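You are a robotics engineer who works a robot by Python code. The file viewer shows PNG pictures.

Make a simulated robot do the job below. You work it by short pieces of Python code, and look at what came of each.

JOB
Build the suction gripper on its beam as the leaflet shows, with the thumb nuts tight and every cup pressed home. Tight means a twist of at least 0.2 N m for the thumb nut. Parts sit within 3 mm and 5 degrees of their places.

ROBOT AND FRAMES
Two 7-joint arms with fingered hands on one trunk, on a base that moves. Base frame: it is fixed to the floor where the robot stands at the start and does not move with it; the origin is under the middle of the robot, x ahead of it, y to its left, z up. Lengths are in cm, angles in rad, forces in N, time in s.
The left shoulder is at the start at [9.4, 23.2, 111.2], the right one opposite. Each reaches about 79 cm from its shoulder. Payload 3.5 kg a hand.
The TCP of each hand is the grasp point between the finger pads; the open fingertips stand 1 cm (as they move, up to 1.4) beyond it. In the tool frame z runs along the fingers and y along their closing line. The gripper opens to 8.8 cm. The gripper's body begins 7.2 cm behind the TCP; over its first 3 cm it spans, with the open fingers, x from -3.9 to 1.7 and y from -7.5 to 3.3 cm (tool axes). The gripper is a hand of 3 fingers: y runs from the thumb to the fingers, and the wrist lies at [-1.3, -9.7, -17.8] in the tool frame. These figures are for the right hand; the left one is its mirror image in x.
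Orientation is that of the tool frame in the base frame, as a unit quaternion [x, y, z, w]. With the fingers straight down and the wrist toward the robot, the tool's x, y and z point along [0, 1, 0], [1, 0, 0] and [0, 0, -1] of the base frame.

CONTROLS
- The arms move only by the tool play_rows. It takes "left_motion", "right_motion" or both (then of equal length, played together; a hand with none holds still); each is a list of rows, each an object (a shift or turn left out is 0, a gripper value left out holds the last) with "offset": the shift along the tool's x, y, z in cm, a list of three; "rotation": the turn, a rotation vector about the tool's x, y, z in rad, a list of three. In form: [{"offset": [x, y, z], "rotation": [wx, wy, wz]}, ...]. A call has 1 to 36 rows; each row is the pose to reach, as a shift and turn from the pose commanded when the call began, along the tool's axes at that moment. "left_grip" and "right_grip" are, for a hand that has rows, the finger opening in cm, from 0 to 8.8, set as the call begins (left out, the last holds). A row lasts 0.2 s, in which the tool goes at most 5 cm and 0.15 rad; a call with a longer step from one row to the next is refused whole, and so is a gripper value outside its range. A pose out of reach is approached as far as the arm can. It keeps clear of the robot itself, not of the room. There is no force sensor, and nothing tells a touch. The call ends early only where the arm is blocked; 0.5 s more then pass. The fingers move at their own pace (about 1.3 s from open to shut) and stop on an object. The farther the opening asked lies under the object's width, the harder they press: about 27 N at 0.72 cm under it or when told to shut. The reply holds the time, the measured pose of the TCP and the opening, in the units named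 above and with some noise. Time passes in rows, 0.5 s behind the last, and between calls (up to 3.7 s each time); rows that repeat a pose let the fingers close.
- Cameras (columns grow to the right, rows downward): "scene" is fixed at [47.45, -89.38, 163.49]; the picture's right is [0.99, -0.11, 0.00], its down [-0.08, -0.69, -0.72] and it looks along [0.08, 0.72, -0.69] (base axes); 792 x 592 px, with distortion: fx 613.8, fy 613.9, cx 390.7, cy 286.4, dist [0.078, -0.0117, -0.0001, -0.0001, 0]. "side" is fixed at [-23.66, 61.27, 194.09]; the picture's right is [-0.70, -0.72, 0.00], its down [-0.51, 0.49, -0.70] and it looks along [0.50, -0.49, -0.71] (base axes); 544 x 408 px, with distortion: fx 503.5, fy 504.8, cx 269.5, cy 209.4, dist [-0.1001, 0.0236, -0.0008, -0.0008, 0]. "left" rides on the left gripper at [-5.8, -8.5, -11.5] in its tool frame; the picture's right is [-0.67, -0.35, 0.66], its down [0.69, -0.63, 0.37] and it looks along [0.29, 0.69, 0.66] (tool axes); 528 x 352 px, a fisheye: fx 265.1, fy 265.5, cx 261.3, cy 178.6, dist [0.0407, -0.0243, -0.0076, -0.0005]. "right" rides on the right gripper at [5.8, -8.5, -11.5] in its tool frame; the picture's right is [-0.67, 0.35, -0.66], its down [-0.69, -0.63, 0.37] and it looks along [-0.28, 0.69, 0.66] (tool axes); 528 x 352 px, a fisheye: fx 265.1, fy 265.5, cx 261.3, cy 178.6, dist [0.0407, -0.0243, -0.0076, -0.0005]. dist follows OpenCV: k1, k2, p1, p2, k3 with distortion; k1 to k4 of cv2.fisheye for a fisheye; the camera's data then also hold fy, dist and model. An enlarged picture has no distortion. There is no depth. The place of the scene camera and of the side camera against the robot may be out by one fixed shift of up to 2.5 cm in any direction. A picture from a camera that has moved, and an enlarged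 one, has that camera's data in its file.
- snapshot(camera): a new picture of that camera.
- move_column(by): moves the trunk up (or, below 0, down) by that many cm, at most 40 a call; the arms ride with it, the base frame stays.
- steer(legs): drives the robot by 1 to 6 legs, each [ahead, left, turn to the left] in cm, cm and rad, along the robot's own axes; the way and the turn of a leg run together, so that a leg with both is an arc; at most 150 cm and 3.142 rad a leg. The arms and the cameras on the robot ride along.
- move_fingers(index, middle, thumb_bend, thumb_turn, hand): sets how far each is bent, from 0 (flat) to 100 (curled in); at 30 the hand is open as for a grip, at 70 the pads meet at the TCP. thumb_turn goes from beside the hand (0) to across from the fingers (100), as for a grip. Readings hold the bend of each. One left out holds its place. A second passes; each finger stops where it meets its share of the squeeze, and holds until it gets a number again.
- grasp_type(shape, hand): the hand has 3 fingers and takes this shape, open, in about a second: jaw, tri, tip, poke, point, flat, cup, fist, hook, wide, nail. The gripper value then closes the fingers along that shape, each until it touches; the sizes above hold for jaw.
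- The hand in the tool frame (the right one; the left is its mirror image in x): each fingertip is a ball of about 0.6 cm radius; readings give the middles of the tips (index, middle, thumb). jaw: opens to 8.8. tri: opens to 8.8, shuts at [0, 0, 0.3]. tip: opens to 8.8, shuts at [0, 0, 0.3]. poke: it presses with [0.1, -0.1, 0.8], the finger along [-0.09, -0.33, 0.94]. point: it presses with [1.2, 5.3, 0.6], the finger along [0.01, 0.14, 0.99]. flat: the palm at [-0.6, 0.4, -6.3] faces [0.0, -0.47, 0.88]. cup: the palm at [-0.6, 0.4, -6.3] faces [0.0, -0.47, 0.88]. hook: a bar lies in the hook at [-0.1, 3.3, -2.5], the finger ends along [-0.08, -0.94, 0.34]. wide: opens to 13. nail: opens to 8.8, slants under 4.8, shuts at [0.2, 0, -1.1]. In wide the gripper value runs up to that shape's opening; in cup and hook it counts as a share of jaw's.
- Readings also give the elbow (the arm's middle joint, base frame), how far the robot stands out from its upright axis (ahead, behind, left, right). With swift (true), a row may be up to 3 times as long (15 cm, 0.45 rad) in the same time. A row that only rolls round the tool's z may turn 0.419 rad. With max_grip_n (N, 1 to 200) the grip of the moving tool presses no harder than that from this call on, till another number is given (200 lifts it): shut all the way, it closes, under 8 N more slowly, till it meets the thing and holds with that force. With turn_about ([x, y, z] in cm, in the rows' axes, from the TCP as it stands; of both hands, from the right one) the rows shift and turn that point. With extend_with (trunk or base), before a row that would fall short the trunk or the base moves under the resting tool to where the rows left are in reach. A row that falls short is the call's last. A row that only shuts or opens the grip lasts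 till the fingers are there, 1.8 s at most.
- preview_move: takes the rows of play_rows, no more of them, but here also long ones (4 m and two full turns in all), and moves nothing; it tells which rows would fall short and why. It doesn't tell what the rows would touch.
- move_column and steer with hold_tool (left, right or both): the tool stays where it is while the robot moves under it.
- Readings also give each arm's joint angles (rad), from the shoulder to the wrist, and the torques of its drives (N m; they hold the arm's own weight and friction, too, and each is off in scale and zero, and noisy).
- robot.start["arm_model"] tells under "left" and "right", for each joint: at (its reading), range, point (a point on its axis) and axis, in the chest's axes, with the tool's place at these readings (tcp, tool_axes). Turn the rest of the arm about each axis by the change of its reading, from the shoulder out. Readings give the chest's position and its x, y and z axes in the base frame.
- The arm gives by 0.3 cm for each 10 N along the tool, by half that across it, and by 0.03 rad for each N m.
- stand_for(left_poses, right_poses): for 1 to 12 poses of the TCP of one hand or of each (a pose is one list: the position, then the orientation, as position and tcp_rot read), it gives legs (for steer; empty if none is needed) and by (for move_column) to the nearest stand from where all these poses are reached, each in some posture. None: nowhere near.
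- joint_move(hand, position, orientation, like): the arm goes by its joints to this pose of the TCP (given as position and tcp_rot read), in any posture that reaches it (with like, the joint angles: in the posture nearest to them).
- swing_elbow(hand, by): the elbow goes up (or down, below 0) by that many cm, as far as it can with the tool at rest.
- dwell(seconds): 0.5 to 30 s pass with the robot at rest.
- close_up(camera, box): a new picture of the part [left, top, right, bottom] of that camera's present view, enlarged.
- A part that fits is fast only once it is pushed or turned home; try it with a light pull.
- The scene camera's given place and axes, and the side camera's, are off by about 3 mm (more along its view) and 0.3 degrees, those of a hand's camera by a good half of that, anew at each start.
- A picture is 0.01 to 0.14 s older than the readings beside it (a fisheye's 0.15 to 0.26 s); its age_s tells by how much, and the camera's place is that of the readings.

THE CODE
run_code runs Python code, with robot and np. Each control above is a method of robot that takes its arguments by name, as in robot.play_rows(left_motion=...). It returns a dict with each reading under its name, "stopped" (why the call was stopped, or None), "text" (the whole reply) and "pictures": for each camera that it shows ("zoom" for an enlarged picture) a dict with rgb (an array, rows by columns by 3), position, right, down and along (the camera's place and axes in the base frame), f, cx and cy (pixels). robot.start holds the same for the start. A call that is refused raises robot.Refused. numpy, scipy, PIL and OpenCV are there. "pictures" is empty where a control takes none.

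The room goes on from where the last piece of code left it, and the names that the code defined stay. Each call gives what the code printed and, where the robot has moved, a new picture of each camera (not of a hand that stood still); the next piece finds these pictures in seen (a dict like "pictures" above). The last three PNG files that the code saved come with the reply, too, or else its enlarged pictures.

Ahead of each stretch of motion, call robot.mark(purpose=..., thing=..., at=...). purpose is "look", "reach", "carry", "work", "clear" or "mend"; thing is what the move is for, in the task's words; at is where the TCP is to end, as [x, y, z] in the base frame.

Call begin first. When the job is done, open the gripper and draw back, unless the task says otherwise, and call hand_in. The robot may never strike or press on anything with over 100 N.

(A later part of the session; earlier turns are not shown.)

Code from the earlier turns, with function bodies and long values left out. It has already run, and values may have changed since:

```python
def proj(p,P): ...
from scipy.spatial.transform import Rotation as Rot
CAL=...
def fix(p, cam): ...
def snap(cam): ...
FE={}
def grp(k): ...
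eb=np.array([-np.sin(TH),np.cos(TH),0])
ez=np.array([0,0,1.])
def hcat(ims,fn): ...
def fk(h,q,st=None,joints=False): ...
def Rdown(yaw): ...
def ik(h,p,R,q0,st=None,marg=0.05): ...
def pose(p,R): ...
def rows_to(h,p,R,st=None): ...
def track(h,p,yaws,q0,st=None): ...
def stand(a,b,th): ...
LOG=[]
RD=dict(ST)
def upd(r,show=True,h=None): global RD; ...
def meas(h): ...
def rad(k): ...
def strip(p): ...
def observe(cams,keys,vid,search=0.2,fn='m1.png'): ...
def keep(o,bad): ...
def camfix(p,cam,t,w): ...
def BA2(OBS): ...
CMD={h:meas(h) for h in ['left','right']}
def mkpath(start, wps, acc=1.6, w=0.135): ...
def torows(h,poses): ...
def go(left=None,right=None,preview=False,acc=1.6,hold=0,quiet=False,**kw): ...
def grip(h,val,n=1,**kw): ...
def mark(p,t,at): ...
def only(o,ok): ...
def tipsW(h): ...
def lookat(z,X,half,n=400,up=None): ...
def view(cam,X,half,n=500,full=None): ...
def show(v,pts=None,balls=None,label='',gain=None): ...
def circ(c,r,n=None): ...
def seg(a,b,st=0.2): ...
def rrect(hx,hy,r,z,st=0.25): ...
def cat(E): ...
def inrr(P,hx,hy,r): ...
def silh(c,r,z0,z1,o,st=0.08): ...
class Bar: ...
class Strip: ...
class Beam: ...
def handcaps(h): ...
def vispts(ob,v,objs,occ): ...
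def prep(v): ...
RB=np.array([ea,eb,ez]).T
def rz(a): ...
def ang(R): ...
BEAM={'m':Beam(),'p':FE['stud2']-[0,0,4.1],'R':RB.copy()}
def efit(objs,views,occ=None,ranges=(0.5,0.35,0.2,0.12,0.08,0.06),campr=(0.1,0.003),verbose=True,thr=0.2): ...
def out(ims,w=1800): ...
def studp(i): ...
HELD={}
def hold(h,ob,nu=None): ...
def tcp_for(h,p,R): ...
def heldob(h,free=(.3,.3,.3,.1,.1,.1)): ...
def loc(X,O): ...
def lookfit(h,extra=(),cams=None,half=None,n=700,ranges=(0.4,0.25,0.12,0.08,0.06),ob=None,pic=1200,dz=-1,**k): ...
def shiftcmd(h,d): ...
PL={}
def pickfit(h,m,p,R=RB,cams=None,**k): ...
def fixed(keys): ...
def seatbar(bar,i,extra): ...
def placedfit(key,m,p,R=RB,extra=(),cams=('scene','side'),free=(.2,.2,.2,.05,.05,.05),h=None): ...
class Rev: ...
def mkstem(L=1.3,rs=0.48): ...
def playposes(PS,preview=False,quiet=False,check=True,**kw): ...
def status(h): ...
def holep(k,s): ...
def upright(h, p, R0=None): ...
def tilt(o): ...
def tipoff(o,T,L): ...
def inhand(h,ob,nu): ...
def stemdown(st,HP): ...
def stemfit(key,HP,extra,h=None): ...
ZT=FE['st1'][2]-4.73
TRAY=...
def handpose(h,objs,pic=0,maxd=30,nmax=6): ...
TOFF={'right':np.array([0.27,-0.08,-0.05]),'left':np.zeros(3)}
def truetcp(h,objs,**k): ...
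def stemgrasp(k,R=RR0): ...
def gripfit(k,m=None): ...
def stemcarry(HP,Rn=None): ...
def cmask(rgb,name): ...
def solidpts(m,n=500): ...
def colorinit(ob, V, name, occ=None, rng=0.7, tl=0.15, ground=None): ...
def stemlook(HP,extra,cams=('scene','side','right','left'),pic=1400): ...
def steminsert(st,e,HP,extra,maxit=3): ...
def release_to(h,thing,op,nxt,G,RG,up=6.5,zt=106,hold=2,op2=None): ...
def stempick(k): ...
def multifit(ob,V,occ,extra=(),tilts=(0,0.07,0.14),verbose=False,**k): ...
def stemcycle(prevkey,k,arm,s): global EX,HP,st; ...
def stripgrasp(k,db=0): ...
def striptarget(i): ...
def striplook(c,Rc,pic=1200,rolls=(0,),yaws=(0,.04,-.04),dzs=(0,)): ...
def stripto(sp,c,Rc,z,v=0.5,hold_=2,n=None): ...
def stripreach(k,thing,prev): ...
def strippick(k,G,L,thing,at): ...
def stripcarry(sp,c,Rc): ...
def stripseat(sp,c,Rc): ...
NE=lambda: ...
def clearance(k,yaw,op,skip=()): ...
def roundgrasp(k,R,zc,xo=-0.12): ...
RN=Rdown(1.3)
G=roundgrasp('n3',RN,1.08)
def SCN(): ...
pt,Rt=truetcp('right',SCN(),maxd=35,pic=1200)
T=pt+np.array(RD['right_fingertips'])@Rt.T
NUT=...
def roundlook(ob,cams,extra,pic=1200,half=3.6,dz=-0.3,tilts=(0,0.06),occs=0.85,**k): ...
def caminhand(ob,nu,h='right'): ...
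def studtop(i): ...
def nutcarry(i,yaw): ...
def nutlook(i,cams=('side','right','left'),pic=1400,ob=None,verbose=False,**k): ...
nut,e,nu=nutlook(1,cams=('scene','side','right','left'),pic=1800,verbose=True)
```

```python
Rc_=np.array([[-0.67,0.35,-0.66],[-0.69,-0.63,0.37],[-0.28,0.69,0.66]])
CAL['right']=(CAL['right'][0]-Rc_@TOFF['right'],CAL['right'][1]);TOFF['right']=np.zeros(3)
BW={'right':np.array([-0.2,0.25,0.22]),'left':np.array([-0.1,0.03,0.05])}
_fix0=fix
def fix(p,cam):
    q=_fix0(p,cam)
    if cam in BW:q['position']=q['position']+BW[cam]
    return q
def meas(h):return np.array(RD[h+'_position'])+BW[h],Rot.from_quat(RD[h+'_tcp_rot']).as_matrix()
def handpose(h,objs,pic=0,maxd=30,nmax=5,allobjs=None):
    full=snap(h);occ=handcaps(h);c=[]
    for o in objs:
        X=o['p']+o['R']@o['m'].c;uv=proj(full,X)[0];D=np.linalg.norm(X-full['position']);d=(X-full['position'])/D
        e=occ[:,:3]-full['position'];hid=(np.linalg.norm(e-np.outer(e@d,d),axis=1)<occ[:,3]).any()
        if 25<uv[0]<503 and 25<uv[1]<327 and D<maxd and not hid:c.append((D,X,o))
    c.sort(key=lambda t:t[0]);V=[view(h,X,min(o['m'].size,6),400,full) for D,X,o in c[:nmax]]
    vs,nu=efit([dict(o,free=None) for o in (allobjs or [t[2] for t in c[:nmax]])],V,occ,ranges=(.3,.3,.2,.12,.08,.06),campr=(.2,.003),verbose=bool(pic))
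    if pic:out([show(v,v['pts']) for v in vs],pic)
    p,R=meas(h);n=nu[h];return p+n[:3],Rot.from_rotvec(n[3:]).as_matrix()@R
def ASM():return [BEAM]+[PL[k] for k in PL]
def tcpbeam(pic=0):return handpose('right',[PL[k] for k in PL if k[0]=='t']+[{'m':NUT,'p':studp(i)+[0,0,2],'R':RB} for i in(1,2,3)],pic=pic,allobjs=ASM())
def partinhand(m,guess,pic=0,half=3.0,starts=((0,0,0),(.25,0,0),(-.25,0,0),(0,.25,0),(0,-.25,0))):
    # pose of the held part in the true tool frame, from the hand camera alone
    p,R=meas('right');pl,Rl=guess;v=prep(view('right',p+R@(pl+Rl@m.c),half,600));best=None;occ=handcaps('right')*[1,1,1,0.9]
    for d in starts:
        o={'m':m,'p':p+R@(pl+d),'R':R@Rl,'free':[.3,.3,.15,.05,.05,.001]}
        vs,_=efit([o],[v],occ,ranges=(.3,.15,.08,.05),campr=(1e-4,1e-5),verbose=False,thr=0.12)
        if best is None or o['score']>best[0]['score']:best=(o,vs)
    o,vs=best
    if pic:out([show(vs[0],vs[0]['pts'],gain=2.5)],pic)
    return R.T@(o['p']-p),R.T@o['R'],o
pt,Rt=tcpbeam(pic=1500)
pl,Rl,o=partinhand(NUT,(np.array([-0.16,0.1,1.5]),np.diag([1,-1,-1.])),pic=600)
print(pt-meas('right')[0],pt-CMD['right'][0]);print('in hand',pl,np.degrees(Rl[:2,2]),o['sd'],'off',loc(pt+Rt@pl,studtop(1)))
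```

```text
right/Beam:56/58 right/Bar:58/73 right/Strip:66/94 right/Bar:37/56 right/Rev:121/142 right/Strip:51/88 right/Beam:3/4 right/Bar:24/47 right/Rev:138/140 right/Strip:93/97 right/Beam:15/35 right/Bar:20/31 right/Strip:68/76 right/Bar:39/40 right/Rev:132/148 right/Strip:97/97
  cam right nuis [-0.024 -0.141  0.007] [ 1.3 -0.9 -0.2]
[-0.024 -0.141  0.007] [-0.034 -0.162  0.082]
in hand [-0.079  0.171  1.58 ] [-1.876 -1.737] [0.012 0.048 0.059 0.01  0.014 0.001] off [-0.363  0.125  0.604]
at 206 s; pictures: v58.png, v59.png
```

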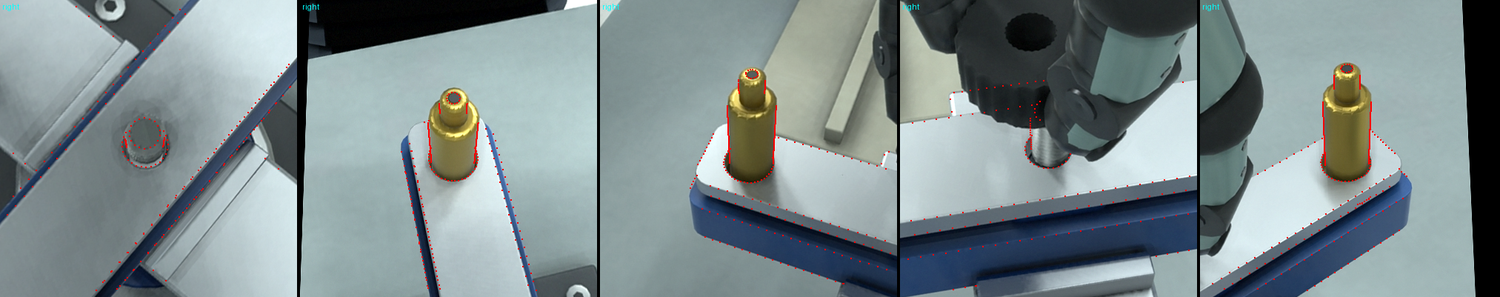

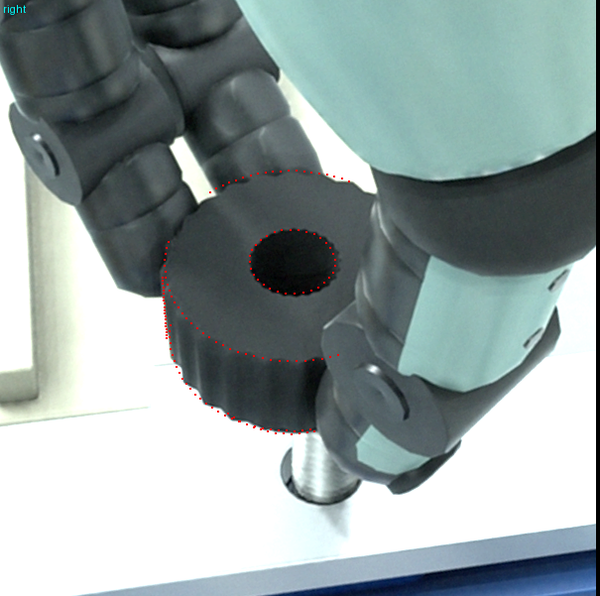

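```python
def corrview(v,h,pt,Rt):
    p,R=meas(h);D=Rt@R.T;v=dict(v);v['position']=pt+D@(v['position']-p)
    for k in('right','down','along'):v[k]=D@v[k]
    return v
LP={}
def leftpose():
    key=RD['clock']
    if key not in LP:
        LP.clear();LP[key]=handpose('left',[PL[k] for k in PL if k[0]=='t'],maxd=55,nmax=6,allobjs=ASM())
    return LP[key]
def jointlook(m,guess,T,cams=('right','left','side'),pic=1400,half=3.4,free=(.2,.2,.2,.04,.04,.001),color=None,skipk=(),starts=None,dz=-0.4):
    pt,Rt=tcpbeam();pl,Rl=guess
    if 'right' in cams and color is None:pl,Rl,_=partinhand(m,guess)
    ob={'m':m,'p':pt+Rt@pl,'R':Rt@Rl,'free':list(free)};C=ob['p']+ob['R']@m.c+[0,0,dz];V=[]
    for c in cams:
        v=view(c,C,half,600)
        if c=='right':v=corrview(v,c,pt,Rt)
        if c=='left':v=corrview(v,c,*leftpose())
        V.append(v)
    occ=handcaps('right');occ[:,:3]+=pt-meas('right')[0];occ[:,3]*=0.85
    if color:
        V=[v for v in V if cmask(v['rgb'][150:450,150:450],color).mean()>0.05];colorinit(ob,V,color,rng=0.4,tl=0.1)
    ex=[dict(o,free=None) for o in [BEAM]+[PL[k] for k in PL if k not in skipk]]
    vs,nu=efit([ob]+ex,V,occ,ranges=(.2,.12,.08,.05),campr=(.03,.001),verbose=False,thr=0.14)
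    if pic:out([show(v,v['pts']) for v in vs],pic)
    e=loc(ob['p'],T);ih=(Rt.T@(ob['p']-pt),Rt.T@ob['R'])
    print('off',e,'tilt',tilt(ob),'score',round(ob['score']),'sd',ob['sd'][:3].round(3),'in hand',ih[0].round(2),np.degrees(ih[1][:2,2]).round(1),'true-cmd',(pt-CMD['right'][0]).round(2))
    return ob,e,ih,(pt,Rt)
nut,e,ih,tp=jointlook(NUT,(pl,Rl),studtop(1),pic=1800)
```

```text
off [-0.371  0.182  0.523] tilt [0.12 0.72] score 219 sd [0.007 0.008 0.007] in hand [-0.1   0.23  1.66] [-1.3 -1. ] true-cmd [-0.03 -0.16  0.08]
at 206 s; pictures: v60.png
```

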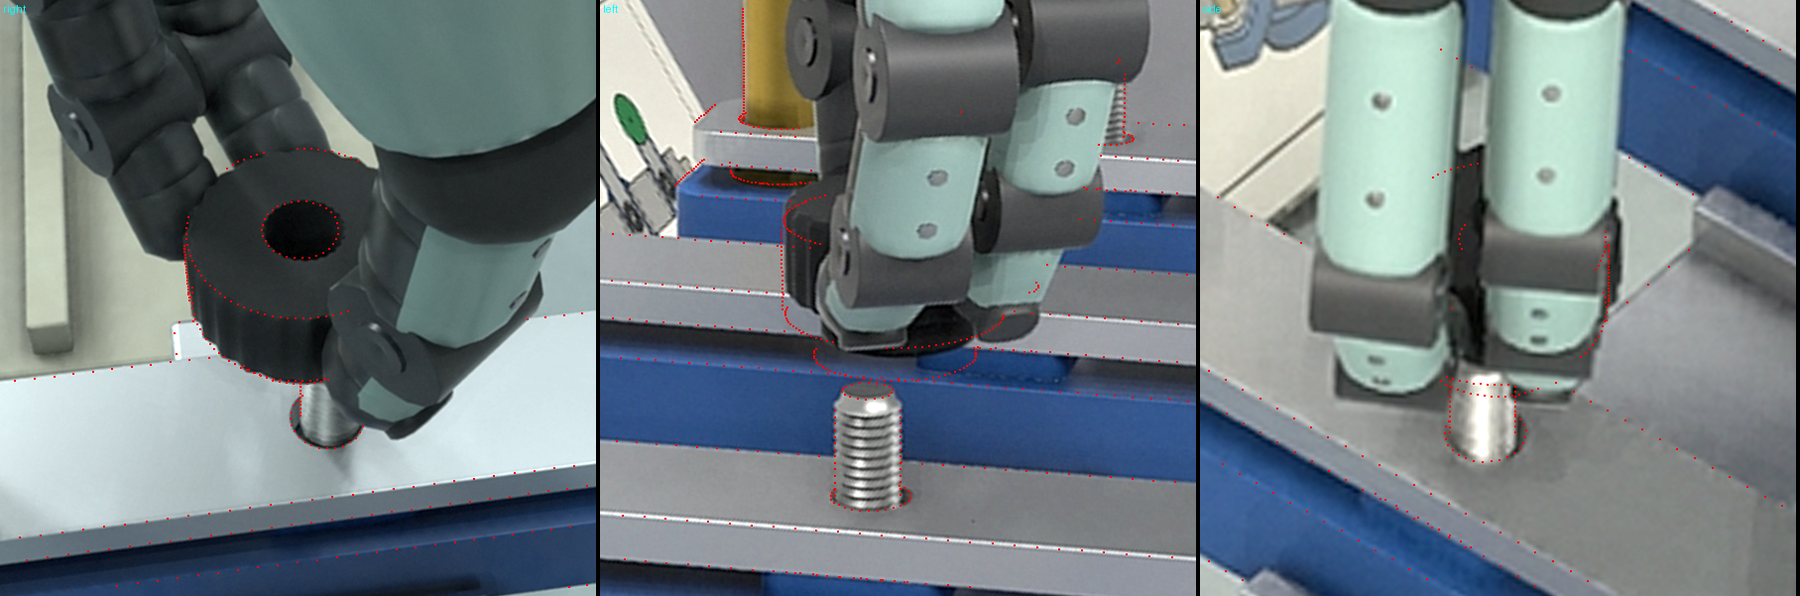

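```python
def jointlook(m,guess,T,cams=('right','left','side'),pic=1400,half=3.4,free=(.2,.2,.2,.04,.04,.001),color=None,skipk=(),depths=(0,-.2,-.4,.2),dz=-0.4,refit=True):
    pt,Rt=tcpbeam();pl,Rl=guess
    if refit and color is None:
        p2,R2,_=partinhand(m,guess);cam=np.array([5.8,-8.5,-11.5]);r_=p2-cam;pl=cam+r_*(pl[2]-cam[2])/r_[2];Rl=R2
    ob={'m':m,'p':pt+Rt@pl,'R':Rt@Rl,'free':list(free)};C=ob['p']+ob['R']@m.c+[0,0,dz];V=[]
    for c in cams:
        v=view(c,C,half,600)
        if c=='right':v=corrview(v,c,pt,Rt);dr=v['along']
        if c=='left':v=corrview(v,c,*leftpose())
        V.append(prep(v))
    occ=handcaps('right');occ[:,:3]+=pt-meas('right')[0];occ[:,3]*=0.8
    if color:
        V=[v for v in V if cmask(v['rgb'][150:450,150:450],color).mean()>0.05];colorinit(ob,V,color,rng=0.4,tl=0.1)
    ex=[dict(o,free=None) for o in [BEAM]+[PL[k] for k in PL if k not in skipk]];best=None;sc_=[]
    for d in depths:
        o=dict(ob);o['p']=ob['p']+d*dr
        vs,nu=efit([o]+[dict(x,noedge=1) for x in ex],V,occ,ranges=(.12,.08,.05),campr=(.01,.0003),verbose=False,thr=0.14);sc_.append(round(o['score']))
        if best is None or o['score']>best[0]['score']:best=(o,vs)
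    ob,vs=best
    if pic:out([show(v,v['pts']) for v in vs],pic)
    e=loc(ob['p'],T);ih=(Rt.T@(ob['p']-pt),Rt.T@ob['R'])
    print('off',e,'tilt',tilt(ob),'score',sc_,'in hand',ih[0].round(2),np.degrees(ih[1][:2,2]).round(1),'true-cmd',(pt-CMD['right'][0]).round(2))
    return ob,e,ih,(pt,Rt)
nut,e,ih,tp=jointlook(NUT,(np.array([-0.05,0.05,1.38]),Rl),studtop(1),pic=1800)
```

```text
off [-0.369 -0.062  0.759] tilt [0.66 1.93] score [275, 224, 169, 259] in hand [0.01 0.01 1.43] [-2.3 -0.2] true-cmd [-0.03 -0.16  0.08]
at 206 s; pictures: v61.png
```

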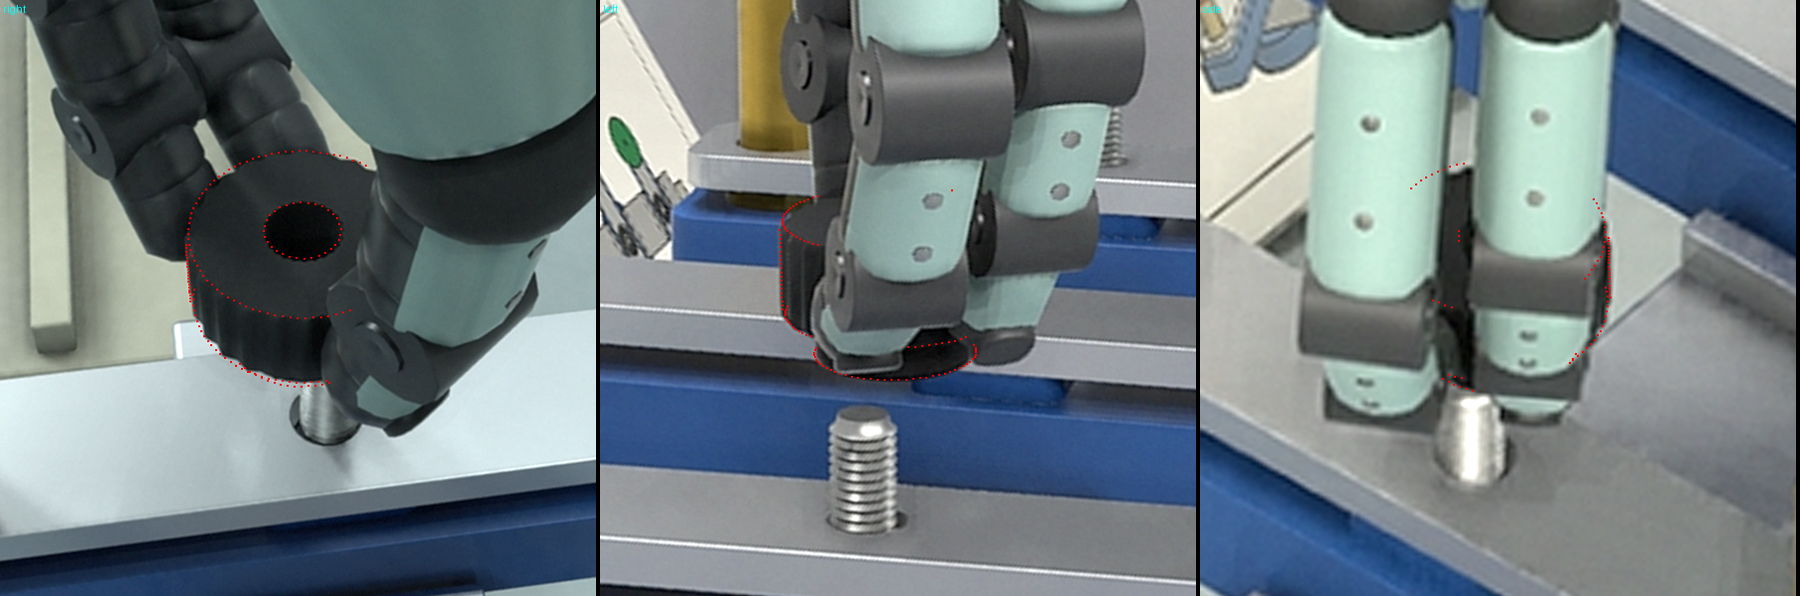

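```python
def roundto(ob,T,v=0.3,ktilt=1.0,hold_=2,then=None,acc=0.6,**kw):
    # move the held round part to T, righting it by the share ktilt
    hold('right',ob);m,pl,Rl=HELD['right'];R0=CMD['right'][1];w=np.cross(ob['R'][:,2],ez)*ktilt;RT=Rot.from_rotvec(w).as_matrix()@R0;pT=T-RT@pl
    wp=[(pT,RT,v,0.05)]+([(pT-[0,0,then[0]],RT,then[1])] if then else [])
    return go(right=wp,acc=acc,hold=hold_,quiet=True,**kw)
roundto(nut,studtop(1)+[0,0,0.2],ktilt=0.7)
nut,e,ih,tp=jointlook(NUT,ih,studtop(1),depths=(0,),pic=1200);print(RD['right_joint torques'])
```

```text
off [-0.042  0.086  0.146] tilt [0.33 0.43] score [260] in hand [0.02 0.09 1.39] [-2.3 -0.7] true-cmd [-0.03 -0.14 -0.01]
[15.5, 4.16, 4.67, 1.25, 0.23, 0.25, 0.13]
at 208 s; pictures: scene, right, side, v62.png
```

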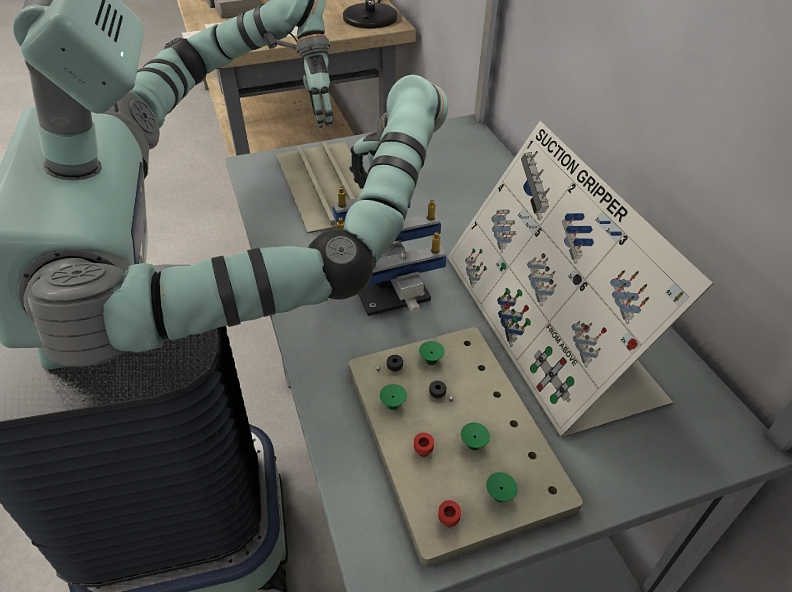

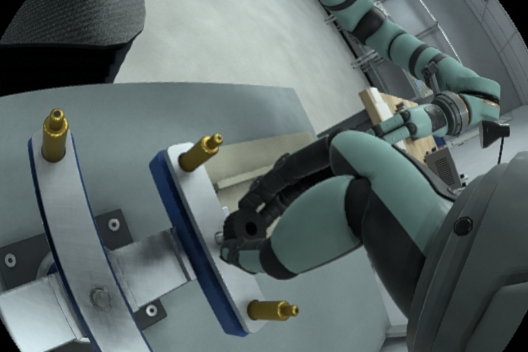

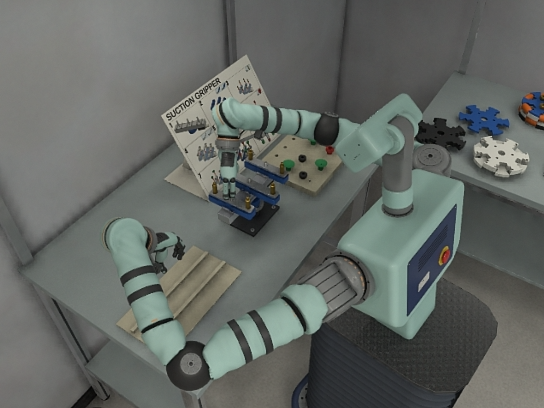

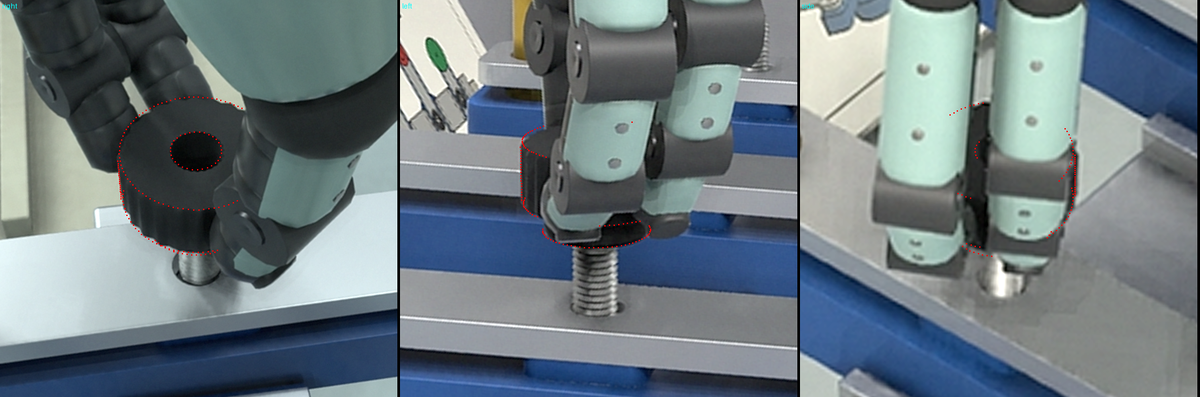

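```python
roundto(nut,studtop(1)+[0,0,0.1]+0.02*eb,ktilt=0,then=(0.55,0.25))
nut,e,ih,tp=jointlook(NUT,ih,studtop(1),depths=(0,-.25),pic=1200);print(RD['right_joint torques'],RD['right_fingertips'])
```

```text
off [-0.075 -0.017 -0.457] tilt [1.19 0.29] score [258, 193] in hand [-0.18  0.08  1.42] [-2.8 -1.2] true-cmd [-0.26 -0.32  0.  ]
[15.73, 3.98, 4.53, 1.03, 0.18, 0.25, 0.12] [[0.54, 1.52, 0.22], [-0.88, 1.6, 0.48], [0.09, -1.66, 0.35]]
at 209 s; pictures: scene, right, side, v63.png
```

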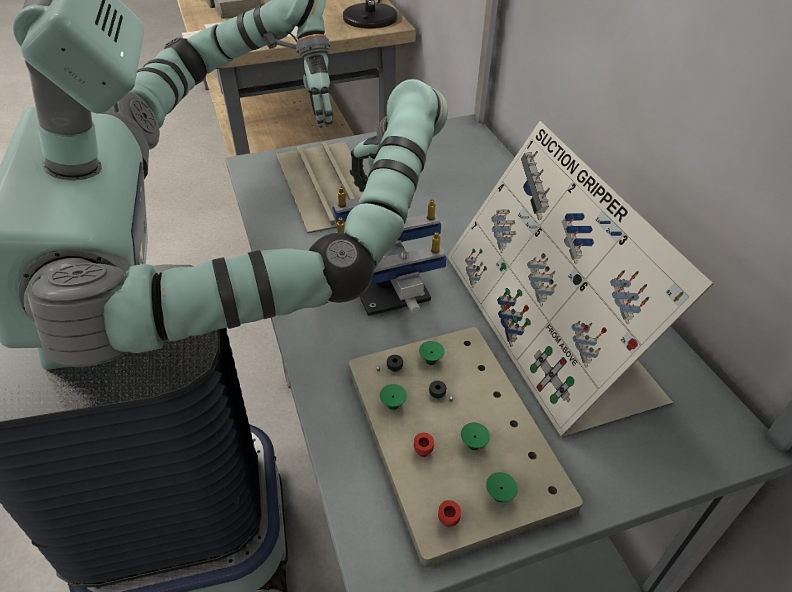

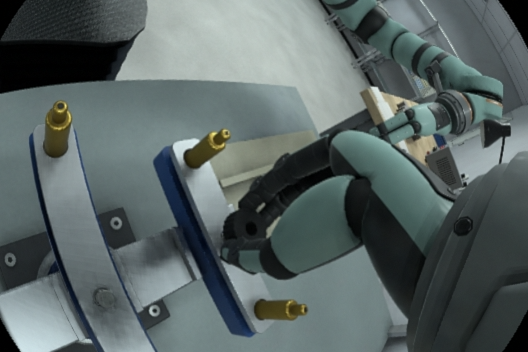

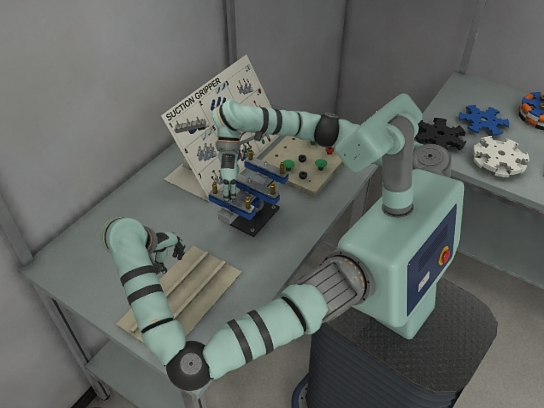

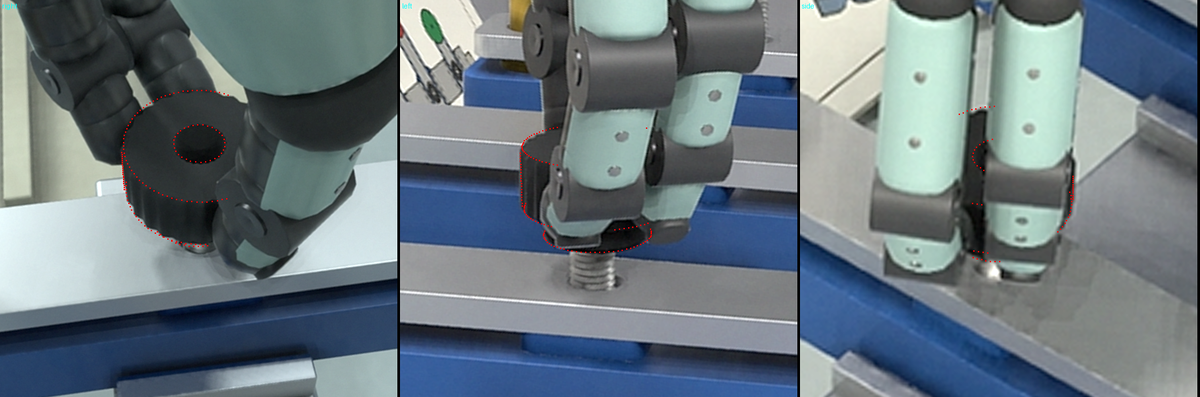

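```python
p0,R0=CMD['right']
go(right=[(p0+[0.12,0.1,-0.4],R0,0.2)],acc=0.5,hold=2,quiet=True)
nut,e,ih,tp=jointlook(NUT,ih,studtop(1),depths=(0,-.25),pic=1200);print(RD['right_joint torques'],RD['right_fingertips'])
```

```text
off [-0.024  0.023 -0.802] tilt [ 1.9  -0.36] score [246, 232] in hand [-0.21  0.06  1.33] [-3.1 -2.1] true-cmd [-0.37 -0.37 -0.04]
[15.47, 3.18, 4.16, 0.85, -0.03, 0.31, 0.04] [[0.54, 1.52, 0.22], [-0.88, 1.6, 0.48], [0.09, -1.66, 0.35]]
at 210 s; pictures: scene, right, side, v64.png
```

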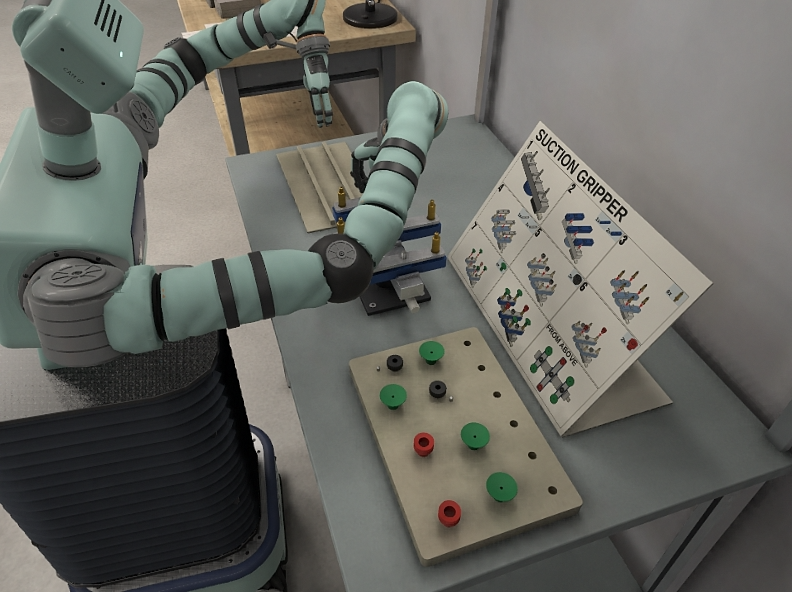

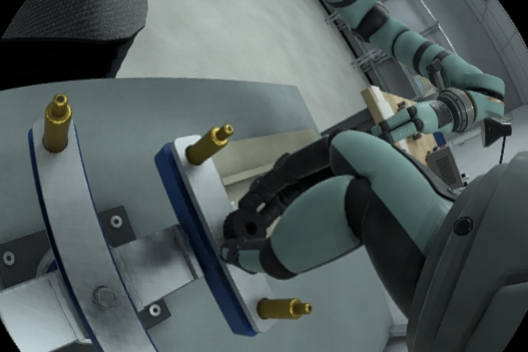

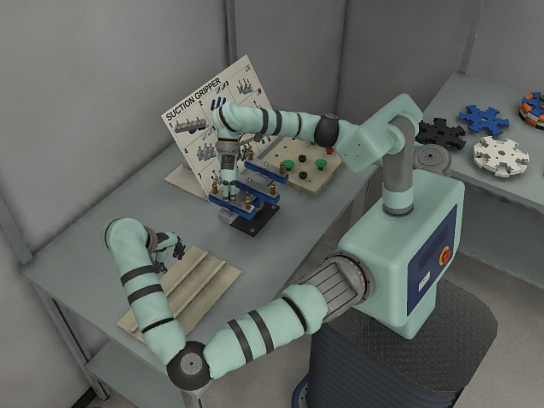

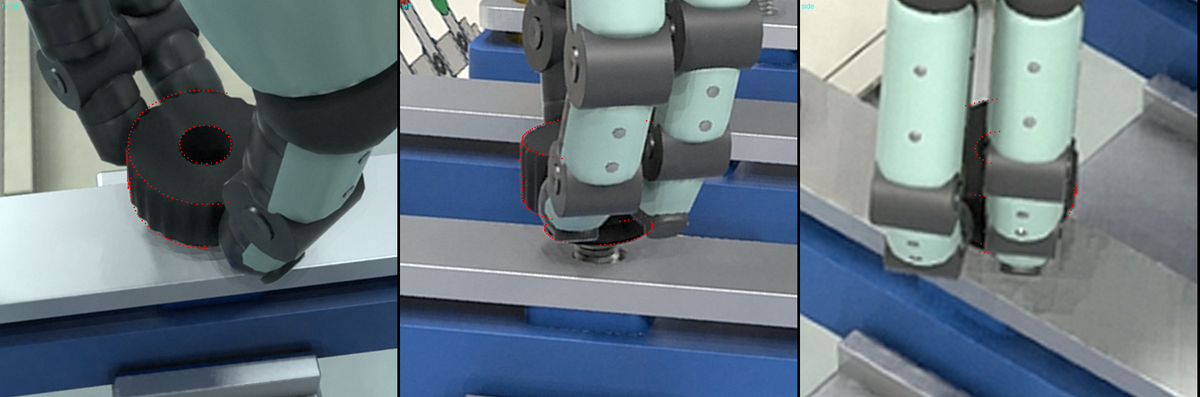

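```python
p0,R0=CMD['right']
go(right=[(p0+[0.03,0.03,-0.25],R0,0.15)],acc=0.5,hold=2,quiet=True)
nut,e,ih,tp=jointlook(NUT,ih,studtop(1),depths=(0,-.25),pic=1200);print(RD['right_joint torques'],RD['right_fingertips'])
def turnposes(C,y0,y1,dz=0,off=(0,0),step=0.33,R0=None,p0=None):
    # tool poses turning about the vertical through C, from the commanded pose
    p0,R0=CMD['right'] if p0 is None else (p0,R0);n=int(np.ceil(abs(y1-y0)/step));ps=[]
    for i in range(1,n+1):
        t=i/n;D=rz((y1-y0)*t);ps.append((C+D@(p0-C)+[0,0,dz*t],D@R0))
    return ps
for y in (-0.5,-0.7,-0.9):playposes({'right':turnposes(CMD['right'][0],2.3,y,step=0.14)},preview=True)
print([l for l in LOG[-1]['text'].split('\n') if 'allow' in l])
```

```text
off [ 0.011 -0.033 -0.788] tilt [0.31 0.95] score [233, 257] in hand [0.08 0.04 1.15] [-2.4 -0.2] true-cmd [-0.14 -0.24  0.06]
[14.72, 2.78, 3.47, 0.78, -0.26, 0.39, -0.05] [[0.54, 1.52, 0.22], [-1.04, 1.44, 0.4], [0.09, -1.66, 0.35]]
20 rows: every row is in reach
22 rows: every row is in reach
23 rows: right hand would fall short: row 23 (row 23: joint 5, 6 at its end (1 is at the shoulder); short by 0.2 cm and 2.461 rad; another posture of the arm reaches the last pose; with extend_with the robot looks for a place from which the rows are in reach)
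["right joints allow a turn about the tool's z of: [2.967, -0.524]"]
at 211 s; pictures: scene, side, v65.png
```

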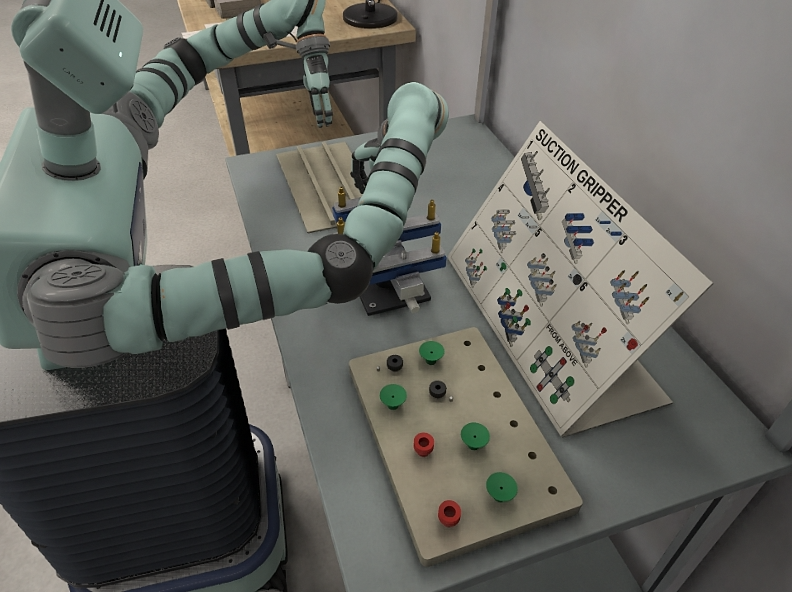

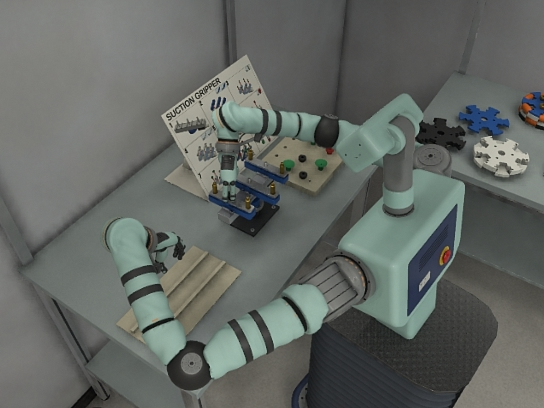

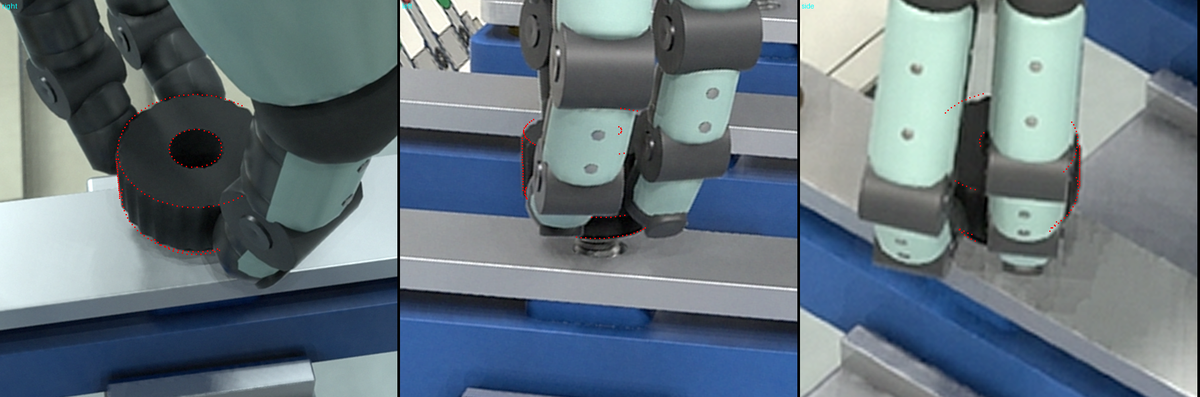

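```python
p0,R0=CMD['right'];mark('work','thumb nut',p0)
w=Rot.from_matrix(R0@Rdown(2.3).T).as_rotvec();print(w)
n=22;ps=[]
def ramp(n,k=2):
    v=np.minimum(np.minimum(np.arange(1,n+1),np.arange(n,0,-1))/(k+0.0),1);return np.cumsum(v)/v.sum()
for t in ramp(n):
    y=2.3-2.85*t;ps.append((p0+[0,0,-0.04*t],rz(y-2.3)@Rot.from_rotvec(w*max(0,1-3*t)).as_matrix()@Rdown(2.3)))
playposes({'right':ps+[ps[-1]]});YAW=-0.55
nut,e,ih,tp=jointlook(NUT,(ih[0],np.diag([1,-1,-1.])),studtop(1),depths=(0,-.25,.25),pic=1400);print(RD['right_joint torques'],RD['right_bend'])
```

```text
[ 0.01  -0.034 -0.   ]
right t 215.8 pos [ 54.79   0.45 100.21] err [-0.2   0.03  0.13] [-2. -1. -1.] open 1.74 q [ 2.31  0.27 -1.66  1.37  2.26 -2.    2.82] tips [[0.54, 1.46, 0.37], [-0.87, 1.62, 0.36], [-0.2, -1.67, 0.14]]
off [ 0.008 -0.016 -0.875] tilt [ 1.17 -0.58] score [346, 307, 346] in hand [-0.27 -0.09  1.23] [0.6 1.5] true-cmd [ 0.01 -0.05  0.09]
[12.66, 7.11, 2.98, -3.16, -0.39, -0.85, 0.07] [61.0, 61.0, 60.0, 100.0]
at 216 s; pictures: scene, right, side, v66.png
```

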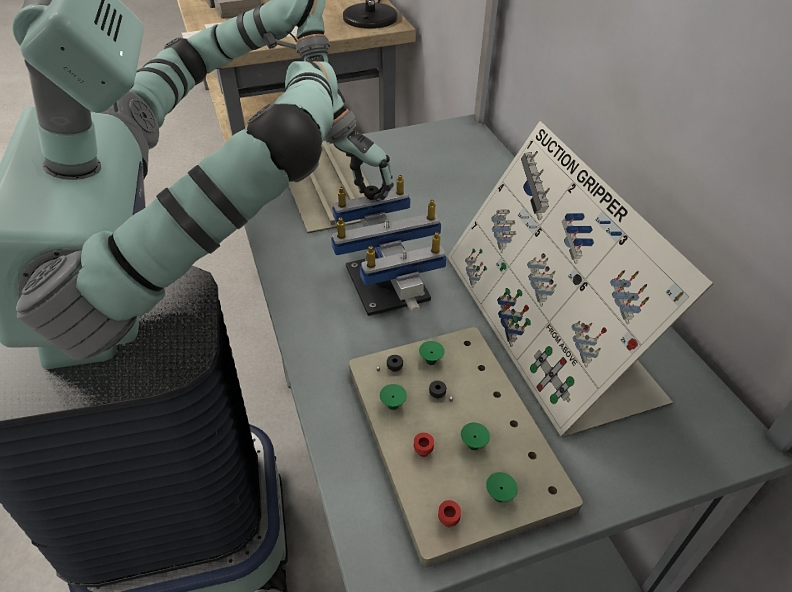

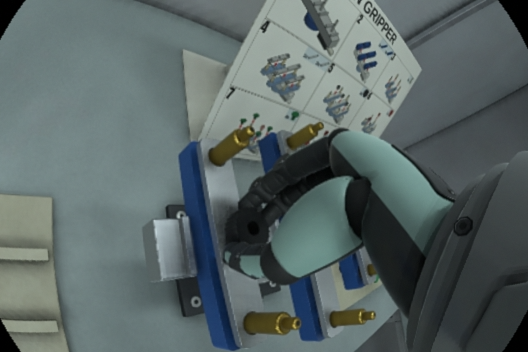

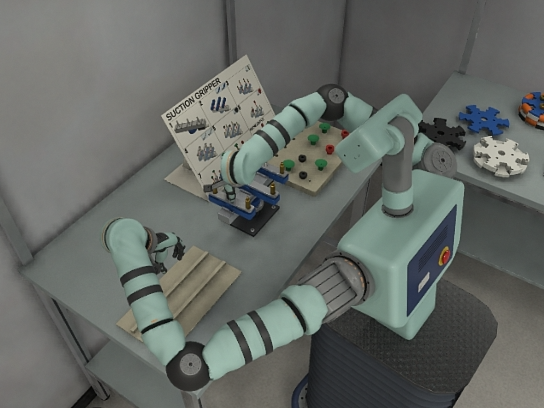

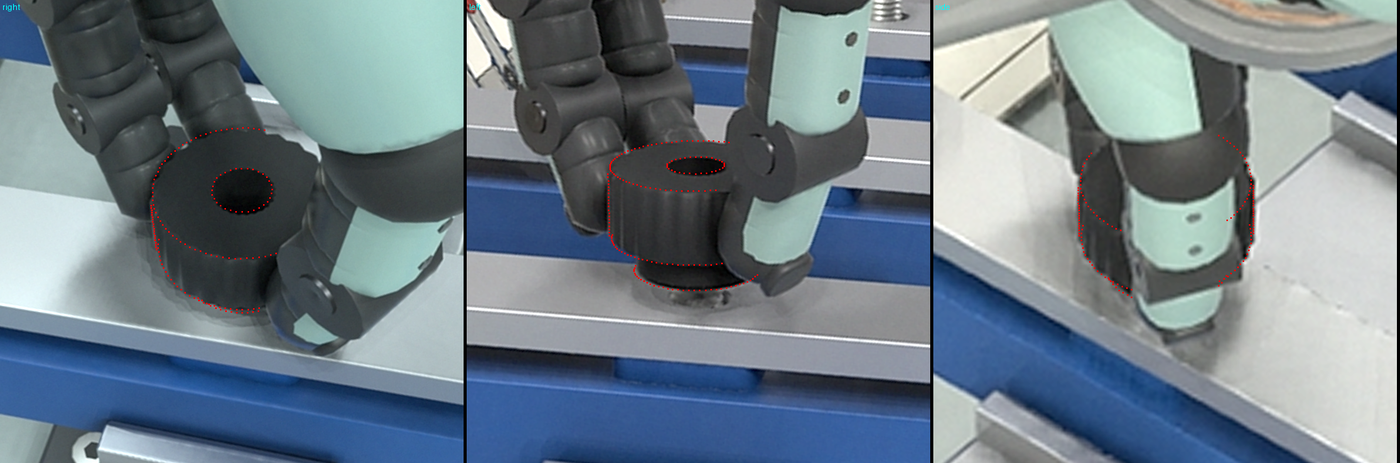

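```python
def rollposes(p,y0,y1,step=0.33):
    n=int(np.ceil(abs(y1-y0)/step))+2
    return [(p,Rdown(y0+(y1-y0)*t)) for t in ramp(n,3 if n>6 else 1)]
def windback(p,y1,op=3.3):
    global YAW
    p0,R0=CMD['right']
    playposes({'right':[(p0,Rdown(YAW)),(p,Rdown(YAW))]+rollposes(p,YAW,y1,0.36)},right_grip=op,quiet=True);YAW=y1
def turn(y1,F=10,close=True,step=0.3,hold_=1):
    global YAW
    p,R0=CMD['right'];kw=dict(right_grip=0,max_grip_n=F) if close else {}
    ps=([(p,R0)]*2 if close else [])+rollposes(p,YAW,y1,step)
    playposes({'right':ps+[ps[-1]]*hold_},quiet=True,**kw);YAW=y1
    print('t',RD['clock'],'yaw',y1,'tau',RD['right_joint torques'],'tips',RD['right_fingertips'],'open',RD['right_opening'])
def nutstate(i,z,pic=0,cams=('right','left','scene')):
    pt,Rt=tcpbeam();ob={'m':NUT,'p':studtop(i)+[0,0,z],'R':RB.copy(),'free':[.03,.03,.15,.015,.015,.001]};C=ob['p']+[0,0,.6];V=[]
    for c in cams:
        v=view(c,C,3.2,600)
        if c=='right':v=corrview(v,c,pt,Rt)
        if c=='left':v=corrview(v,c,*leftpose())
        V.append(v)
    occ=handcaps('right');occ[:,:3]+=pt-meas('right')[0];occ[:,3]*=0.8
    ex=[dict(o,free=None,noedge=1) for o in [BEAM]+[PL[k] for k in PL if k!=f'n{i}']]
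    vs,nu=efit([ob]+ex,V,occ,ranges=(.2,.1,.06,.05),campr=(.01,.0003),verbose=False,thr=0.14)
    if pic:out([show(v,v['pts']) for v in vs],pic)
    e=loc(ob['p'],studtop(i));ih=Rt.T@(ob['p']-pt);print('   nut',e,tilt(ob),'score',round(ob['score']),'in hand',ih.round(2));return e[2],ih,ob
zn,_,_=nutstate(1,-0.875)
PC=CMD['right'][0]+[-0.16,-0.095,0.16]
windback(PC,2.5)
zn2,ih,_=nutstate(1,zn,pic=900,cams=('right','left'))
turn(-0.55)
zn,ih,_=nutstate(1,zn-0.06,pic=1200)
```

```text
nut [-0.005 -0.003 -0.855] [ 0.72 -0.03] score 426 in hand [-0.27 -0.11  1.21]
   nut [-0.002  0.04  -0.807] [0.31 1.54] score 213 in hand [-0.11 -0.03  1.22]
t 223.6 yaw -0.55 tau [12.85, 6.1, 3.52, -1.91, 0.14, -0.28, 0.0] tips [[0.54, 1.45, 0.42], [-1.01, 1.35, 0.27], [0.18, -1.66, 0.3]] open 1.5
   nut [-0.005 -0.004 -0.912] [ 0.66 -0.21] score 394 in hand [-0.14 -0.02  1.43]
at 224 s; pictures: scene, side, v67.png, v68.png
```

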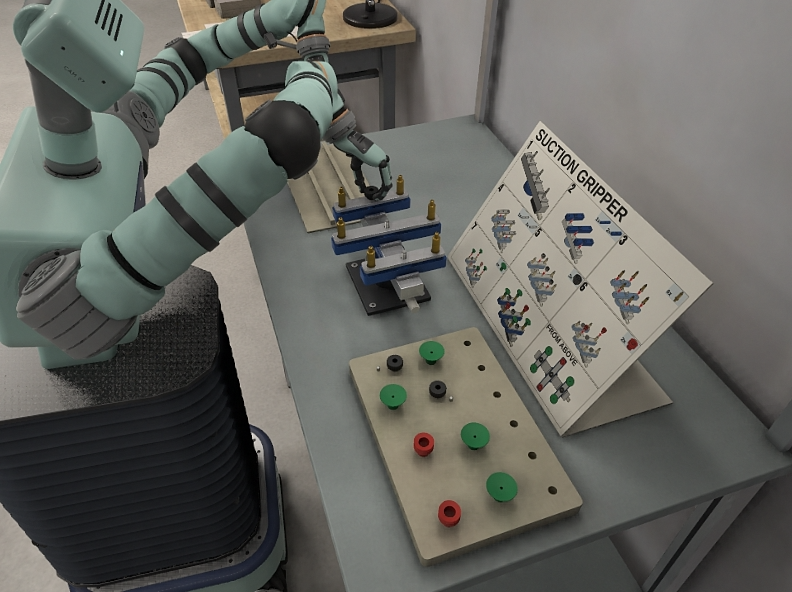

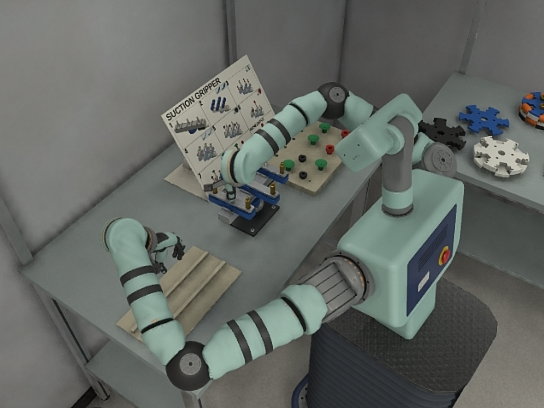

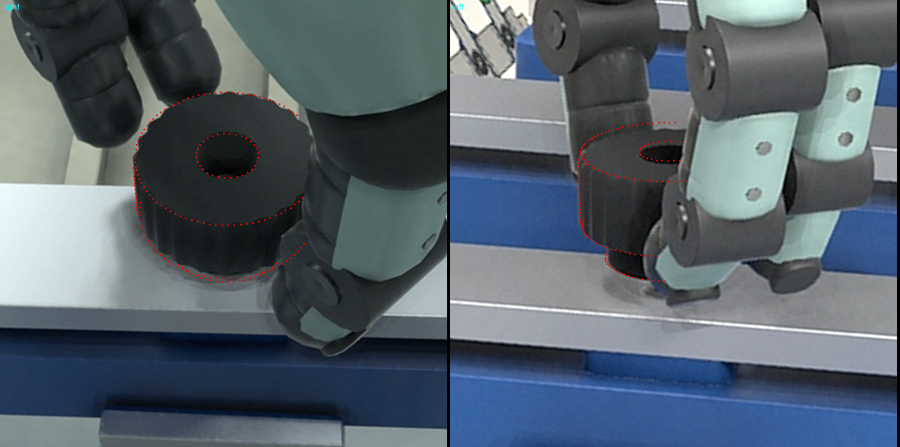

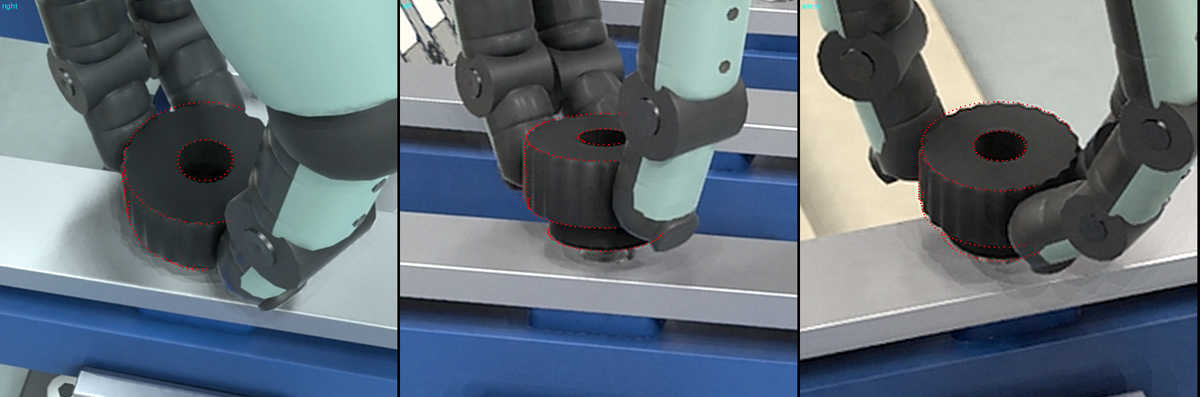

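```python
def seatz(i):return PL[f'p{i}']['p'][2]+0.55-studtop(i)[2]
print('seat',seatz(1))
TAU=[RD['right_joint torques']]
def strokes(i,n,y0=2.5,y1=-0.55,F=10):
    global PC,zn
    for k in range(n):
        PC=PC-[0,0,0.045];windback(PC,y0);turn(y1,F)
        z2,ih,ob=nutstate(i,zn-0.06,pic=900 if k==n-1 else 0);TAU.append(RD['right_joint torques'])
        dz=zn-z2;zn=z2
        if not(0.03<dz<0.09) or np.hypot(ih[0]+.1,ih[1])>0.4:print('irregular',dz);nutstate(i,zn,pic=1200);break
strokes(1,5)
```

```text
seat -1.304448210497938
t 231.5 yaw -0.55 tau [13.23, 6.36, 3.81, -2.72, -0.24, -0.32, 0.08] tips [[0.56, 1.57, 0.4], [-0.96, 1.41, 0.25], [0.04, -1.61, 0.38]] open 1.63
   nut [ 0.005  0.001 -0.976] [ 0.62 -0.36] score 376 in hand [-0.08  0.19  1.39]
t 239.2 yaw -0.55 tau [13.09, 7.01, 3.89, -2.7, -0.28, -0.33, 0.08] tips [[0.58, 1.6, 0.3], [-0.9, 1.47, 0.26], [-0.02, -1.66, 0.16]] open 2.05
   nut [-0.005 -0.008 -1.032] [ 0.57 -0.02] score 440 in hand [-0.11 -0.05  1.33]
t 247.0 yaw -0.55 tau [12.91, 6.28, 3.24, -2.78, 0.03, -0.61, 0.04] tips [[0.57, 1.44, 0.38], [-0.95, 1.37, 0.31], [0.1, -1.55, 0.21]] open 2.08
   nut [-0.007 -0.004 -1.091] [ 0.92 -0.24] score 381 in hand [-0.26  0.04  1.29]
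t 254.6 yaw -0.55 tau [13.97, 6.49, 4.07, -2.9, -0.13, -0.61, 0.02] tips [[0.55, 1.55, 0.27], [-0.96, 1.36, 0.28], [0.2, -1.62, 0.18]] open 2.0
   nut [-0.006 -0.005 -1.147] [ 1.02 -0.13] score 396 in hand [-0.15 -0.05  1.27]
t 262.4 yaw -0.55 tau [12.95, 6.66, 3.33, -2.8, -0.19, -0.55, 0.04] tips [[0.57, 1.53, 0.39], [-1.01, 1.32, 0.27], [0.07, -1.69, 0.16]] open 1.76
   nut [ 0.001 -0.003 -1.214] [ 0.66 -0.19] score 401 in hand [-0.13  0.03  1.4 ]
at 262 s; pictures: scene, side, v69.png
```

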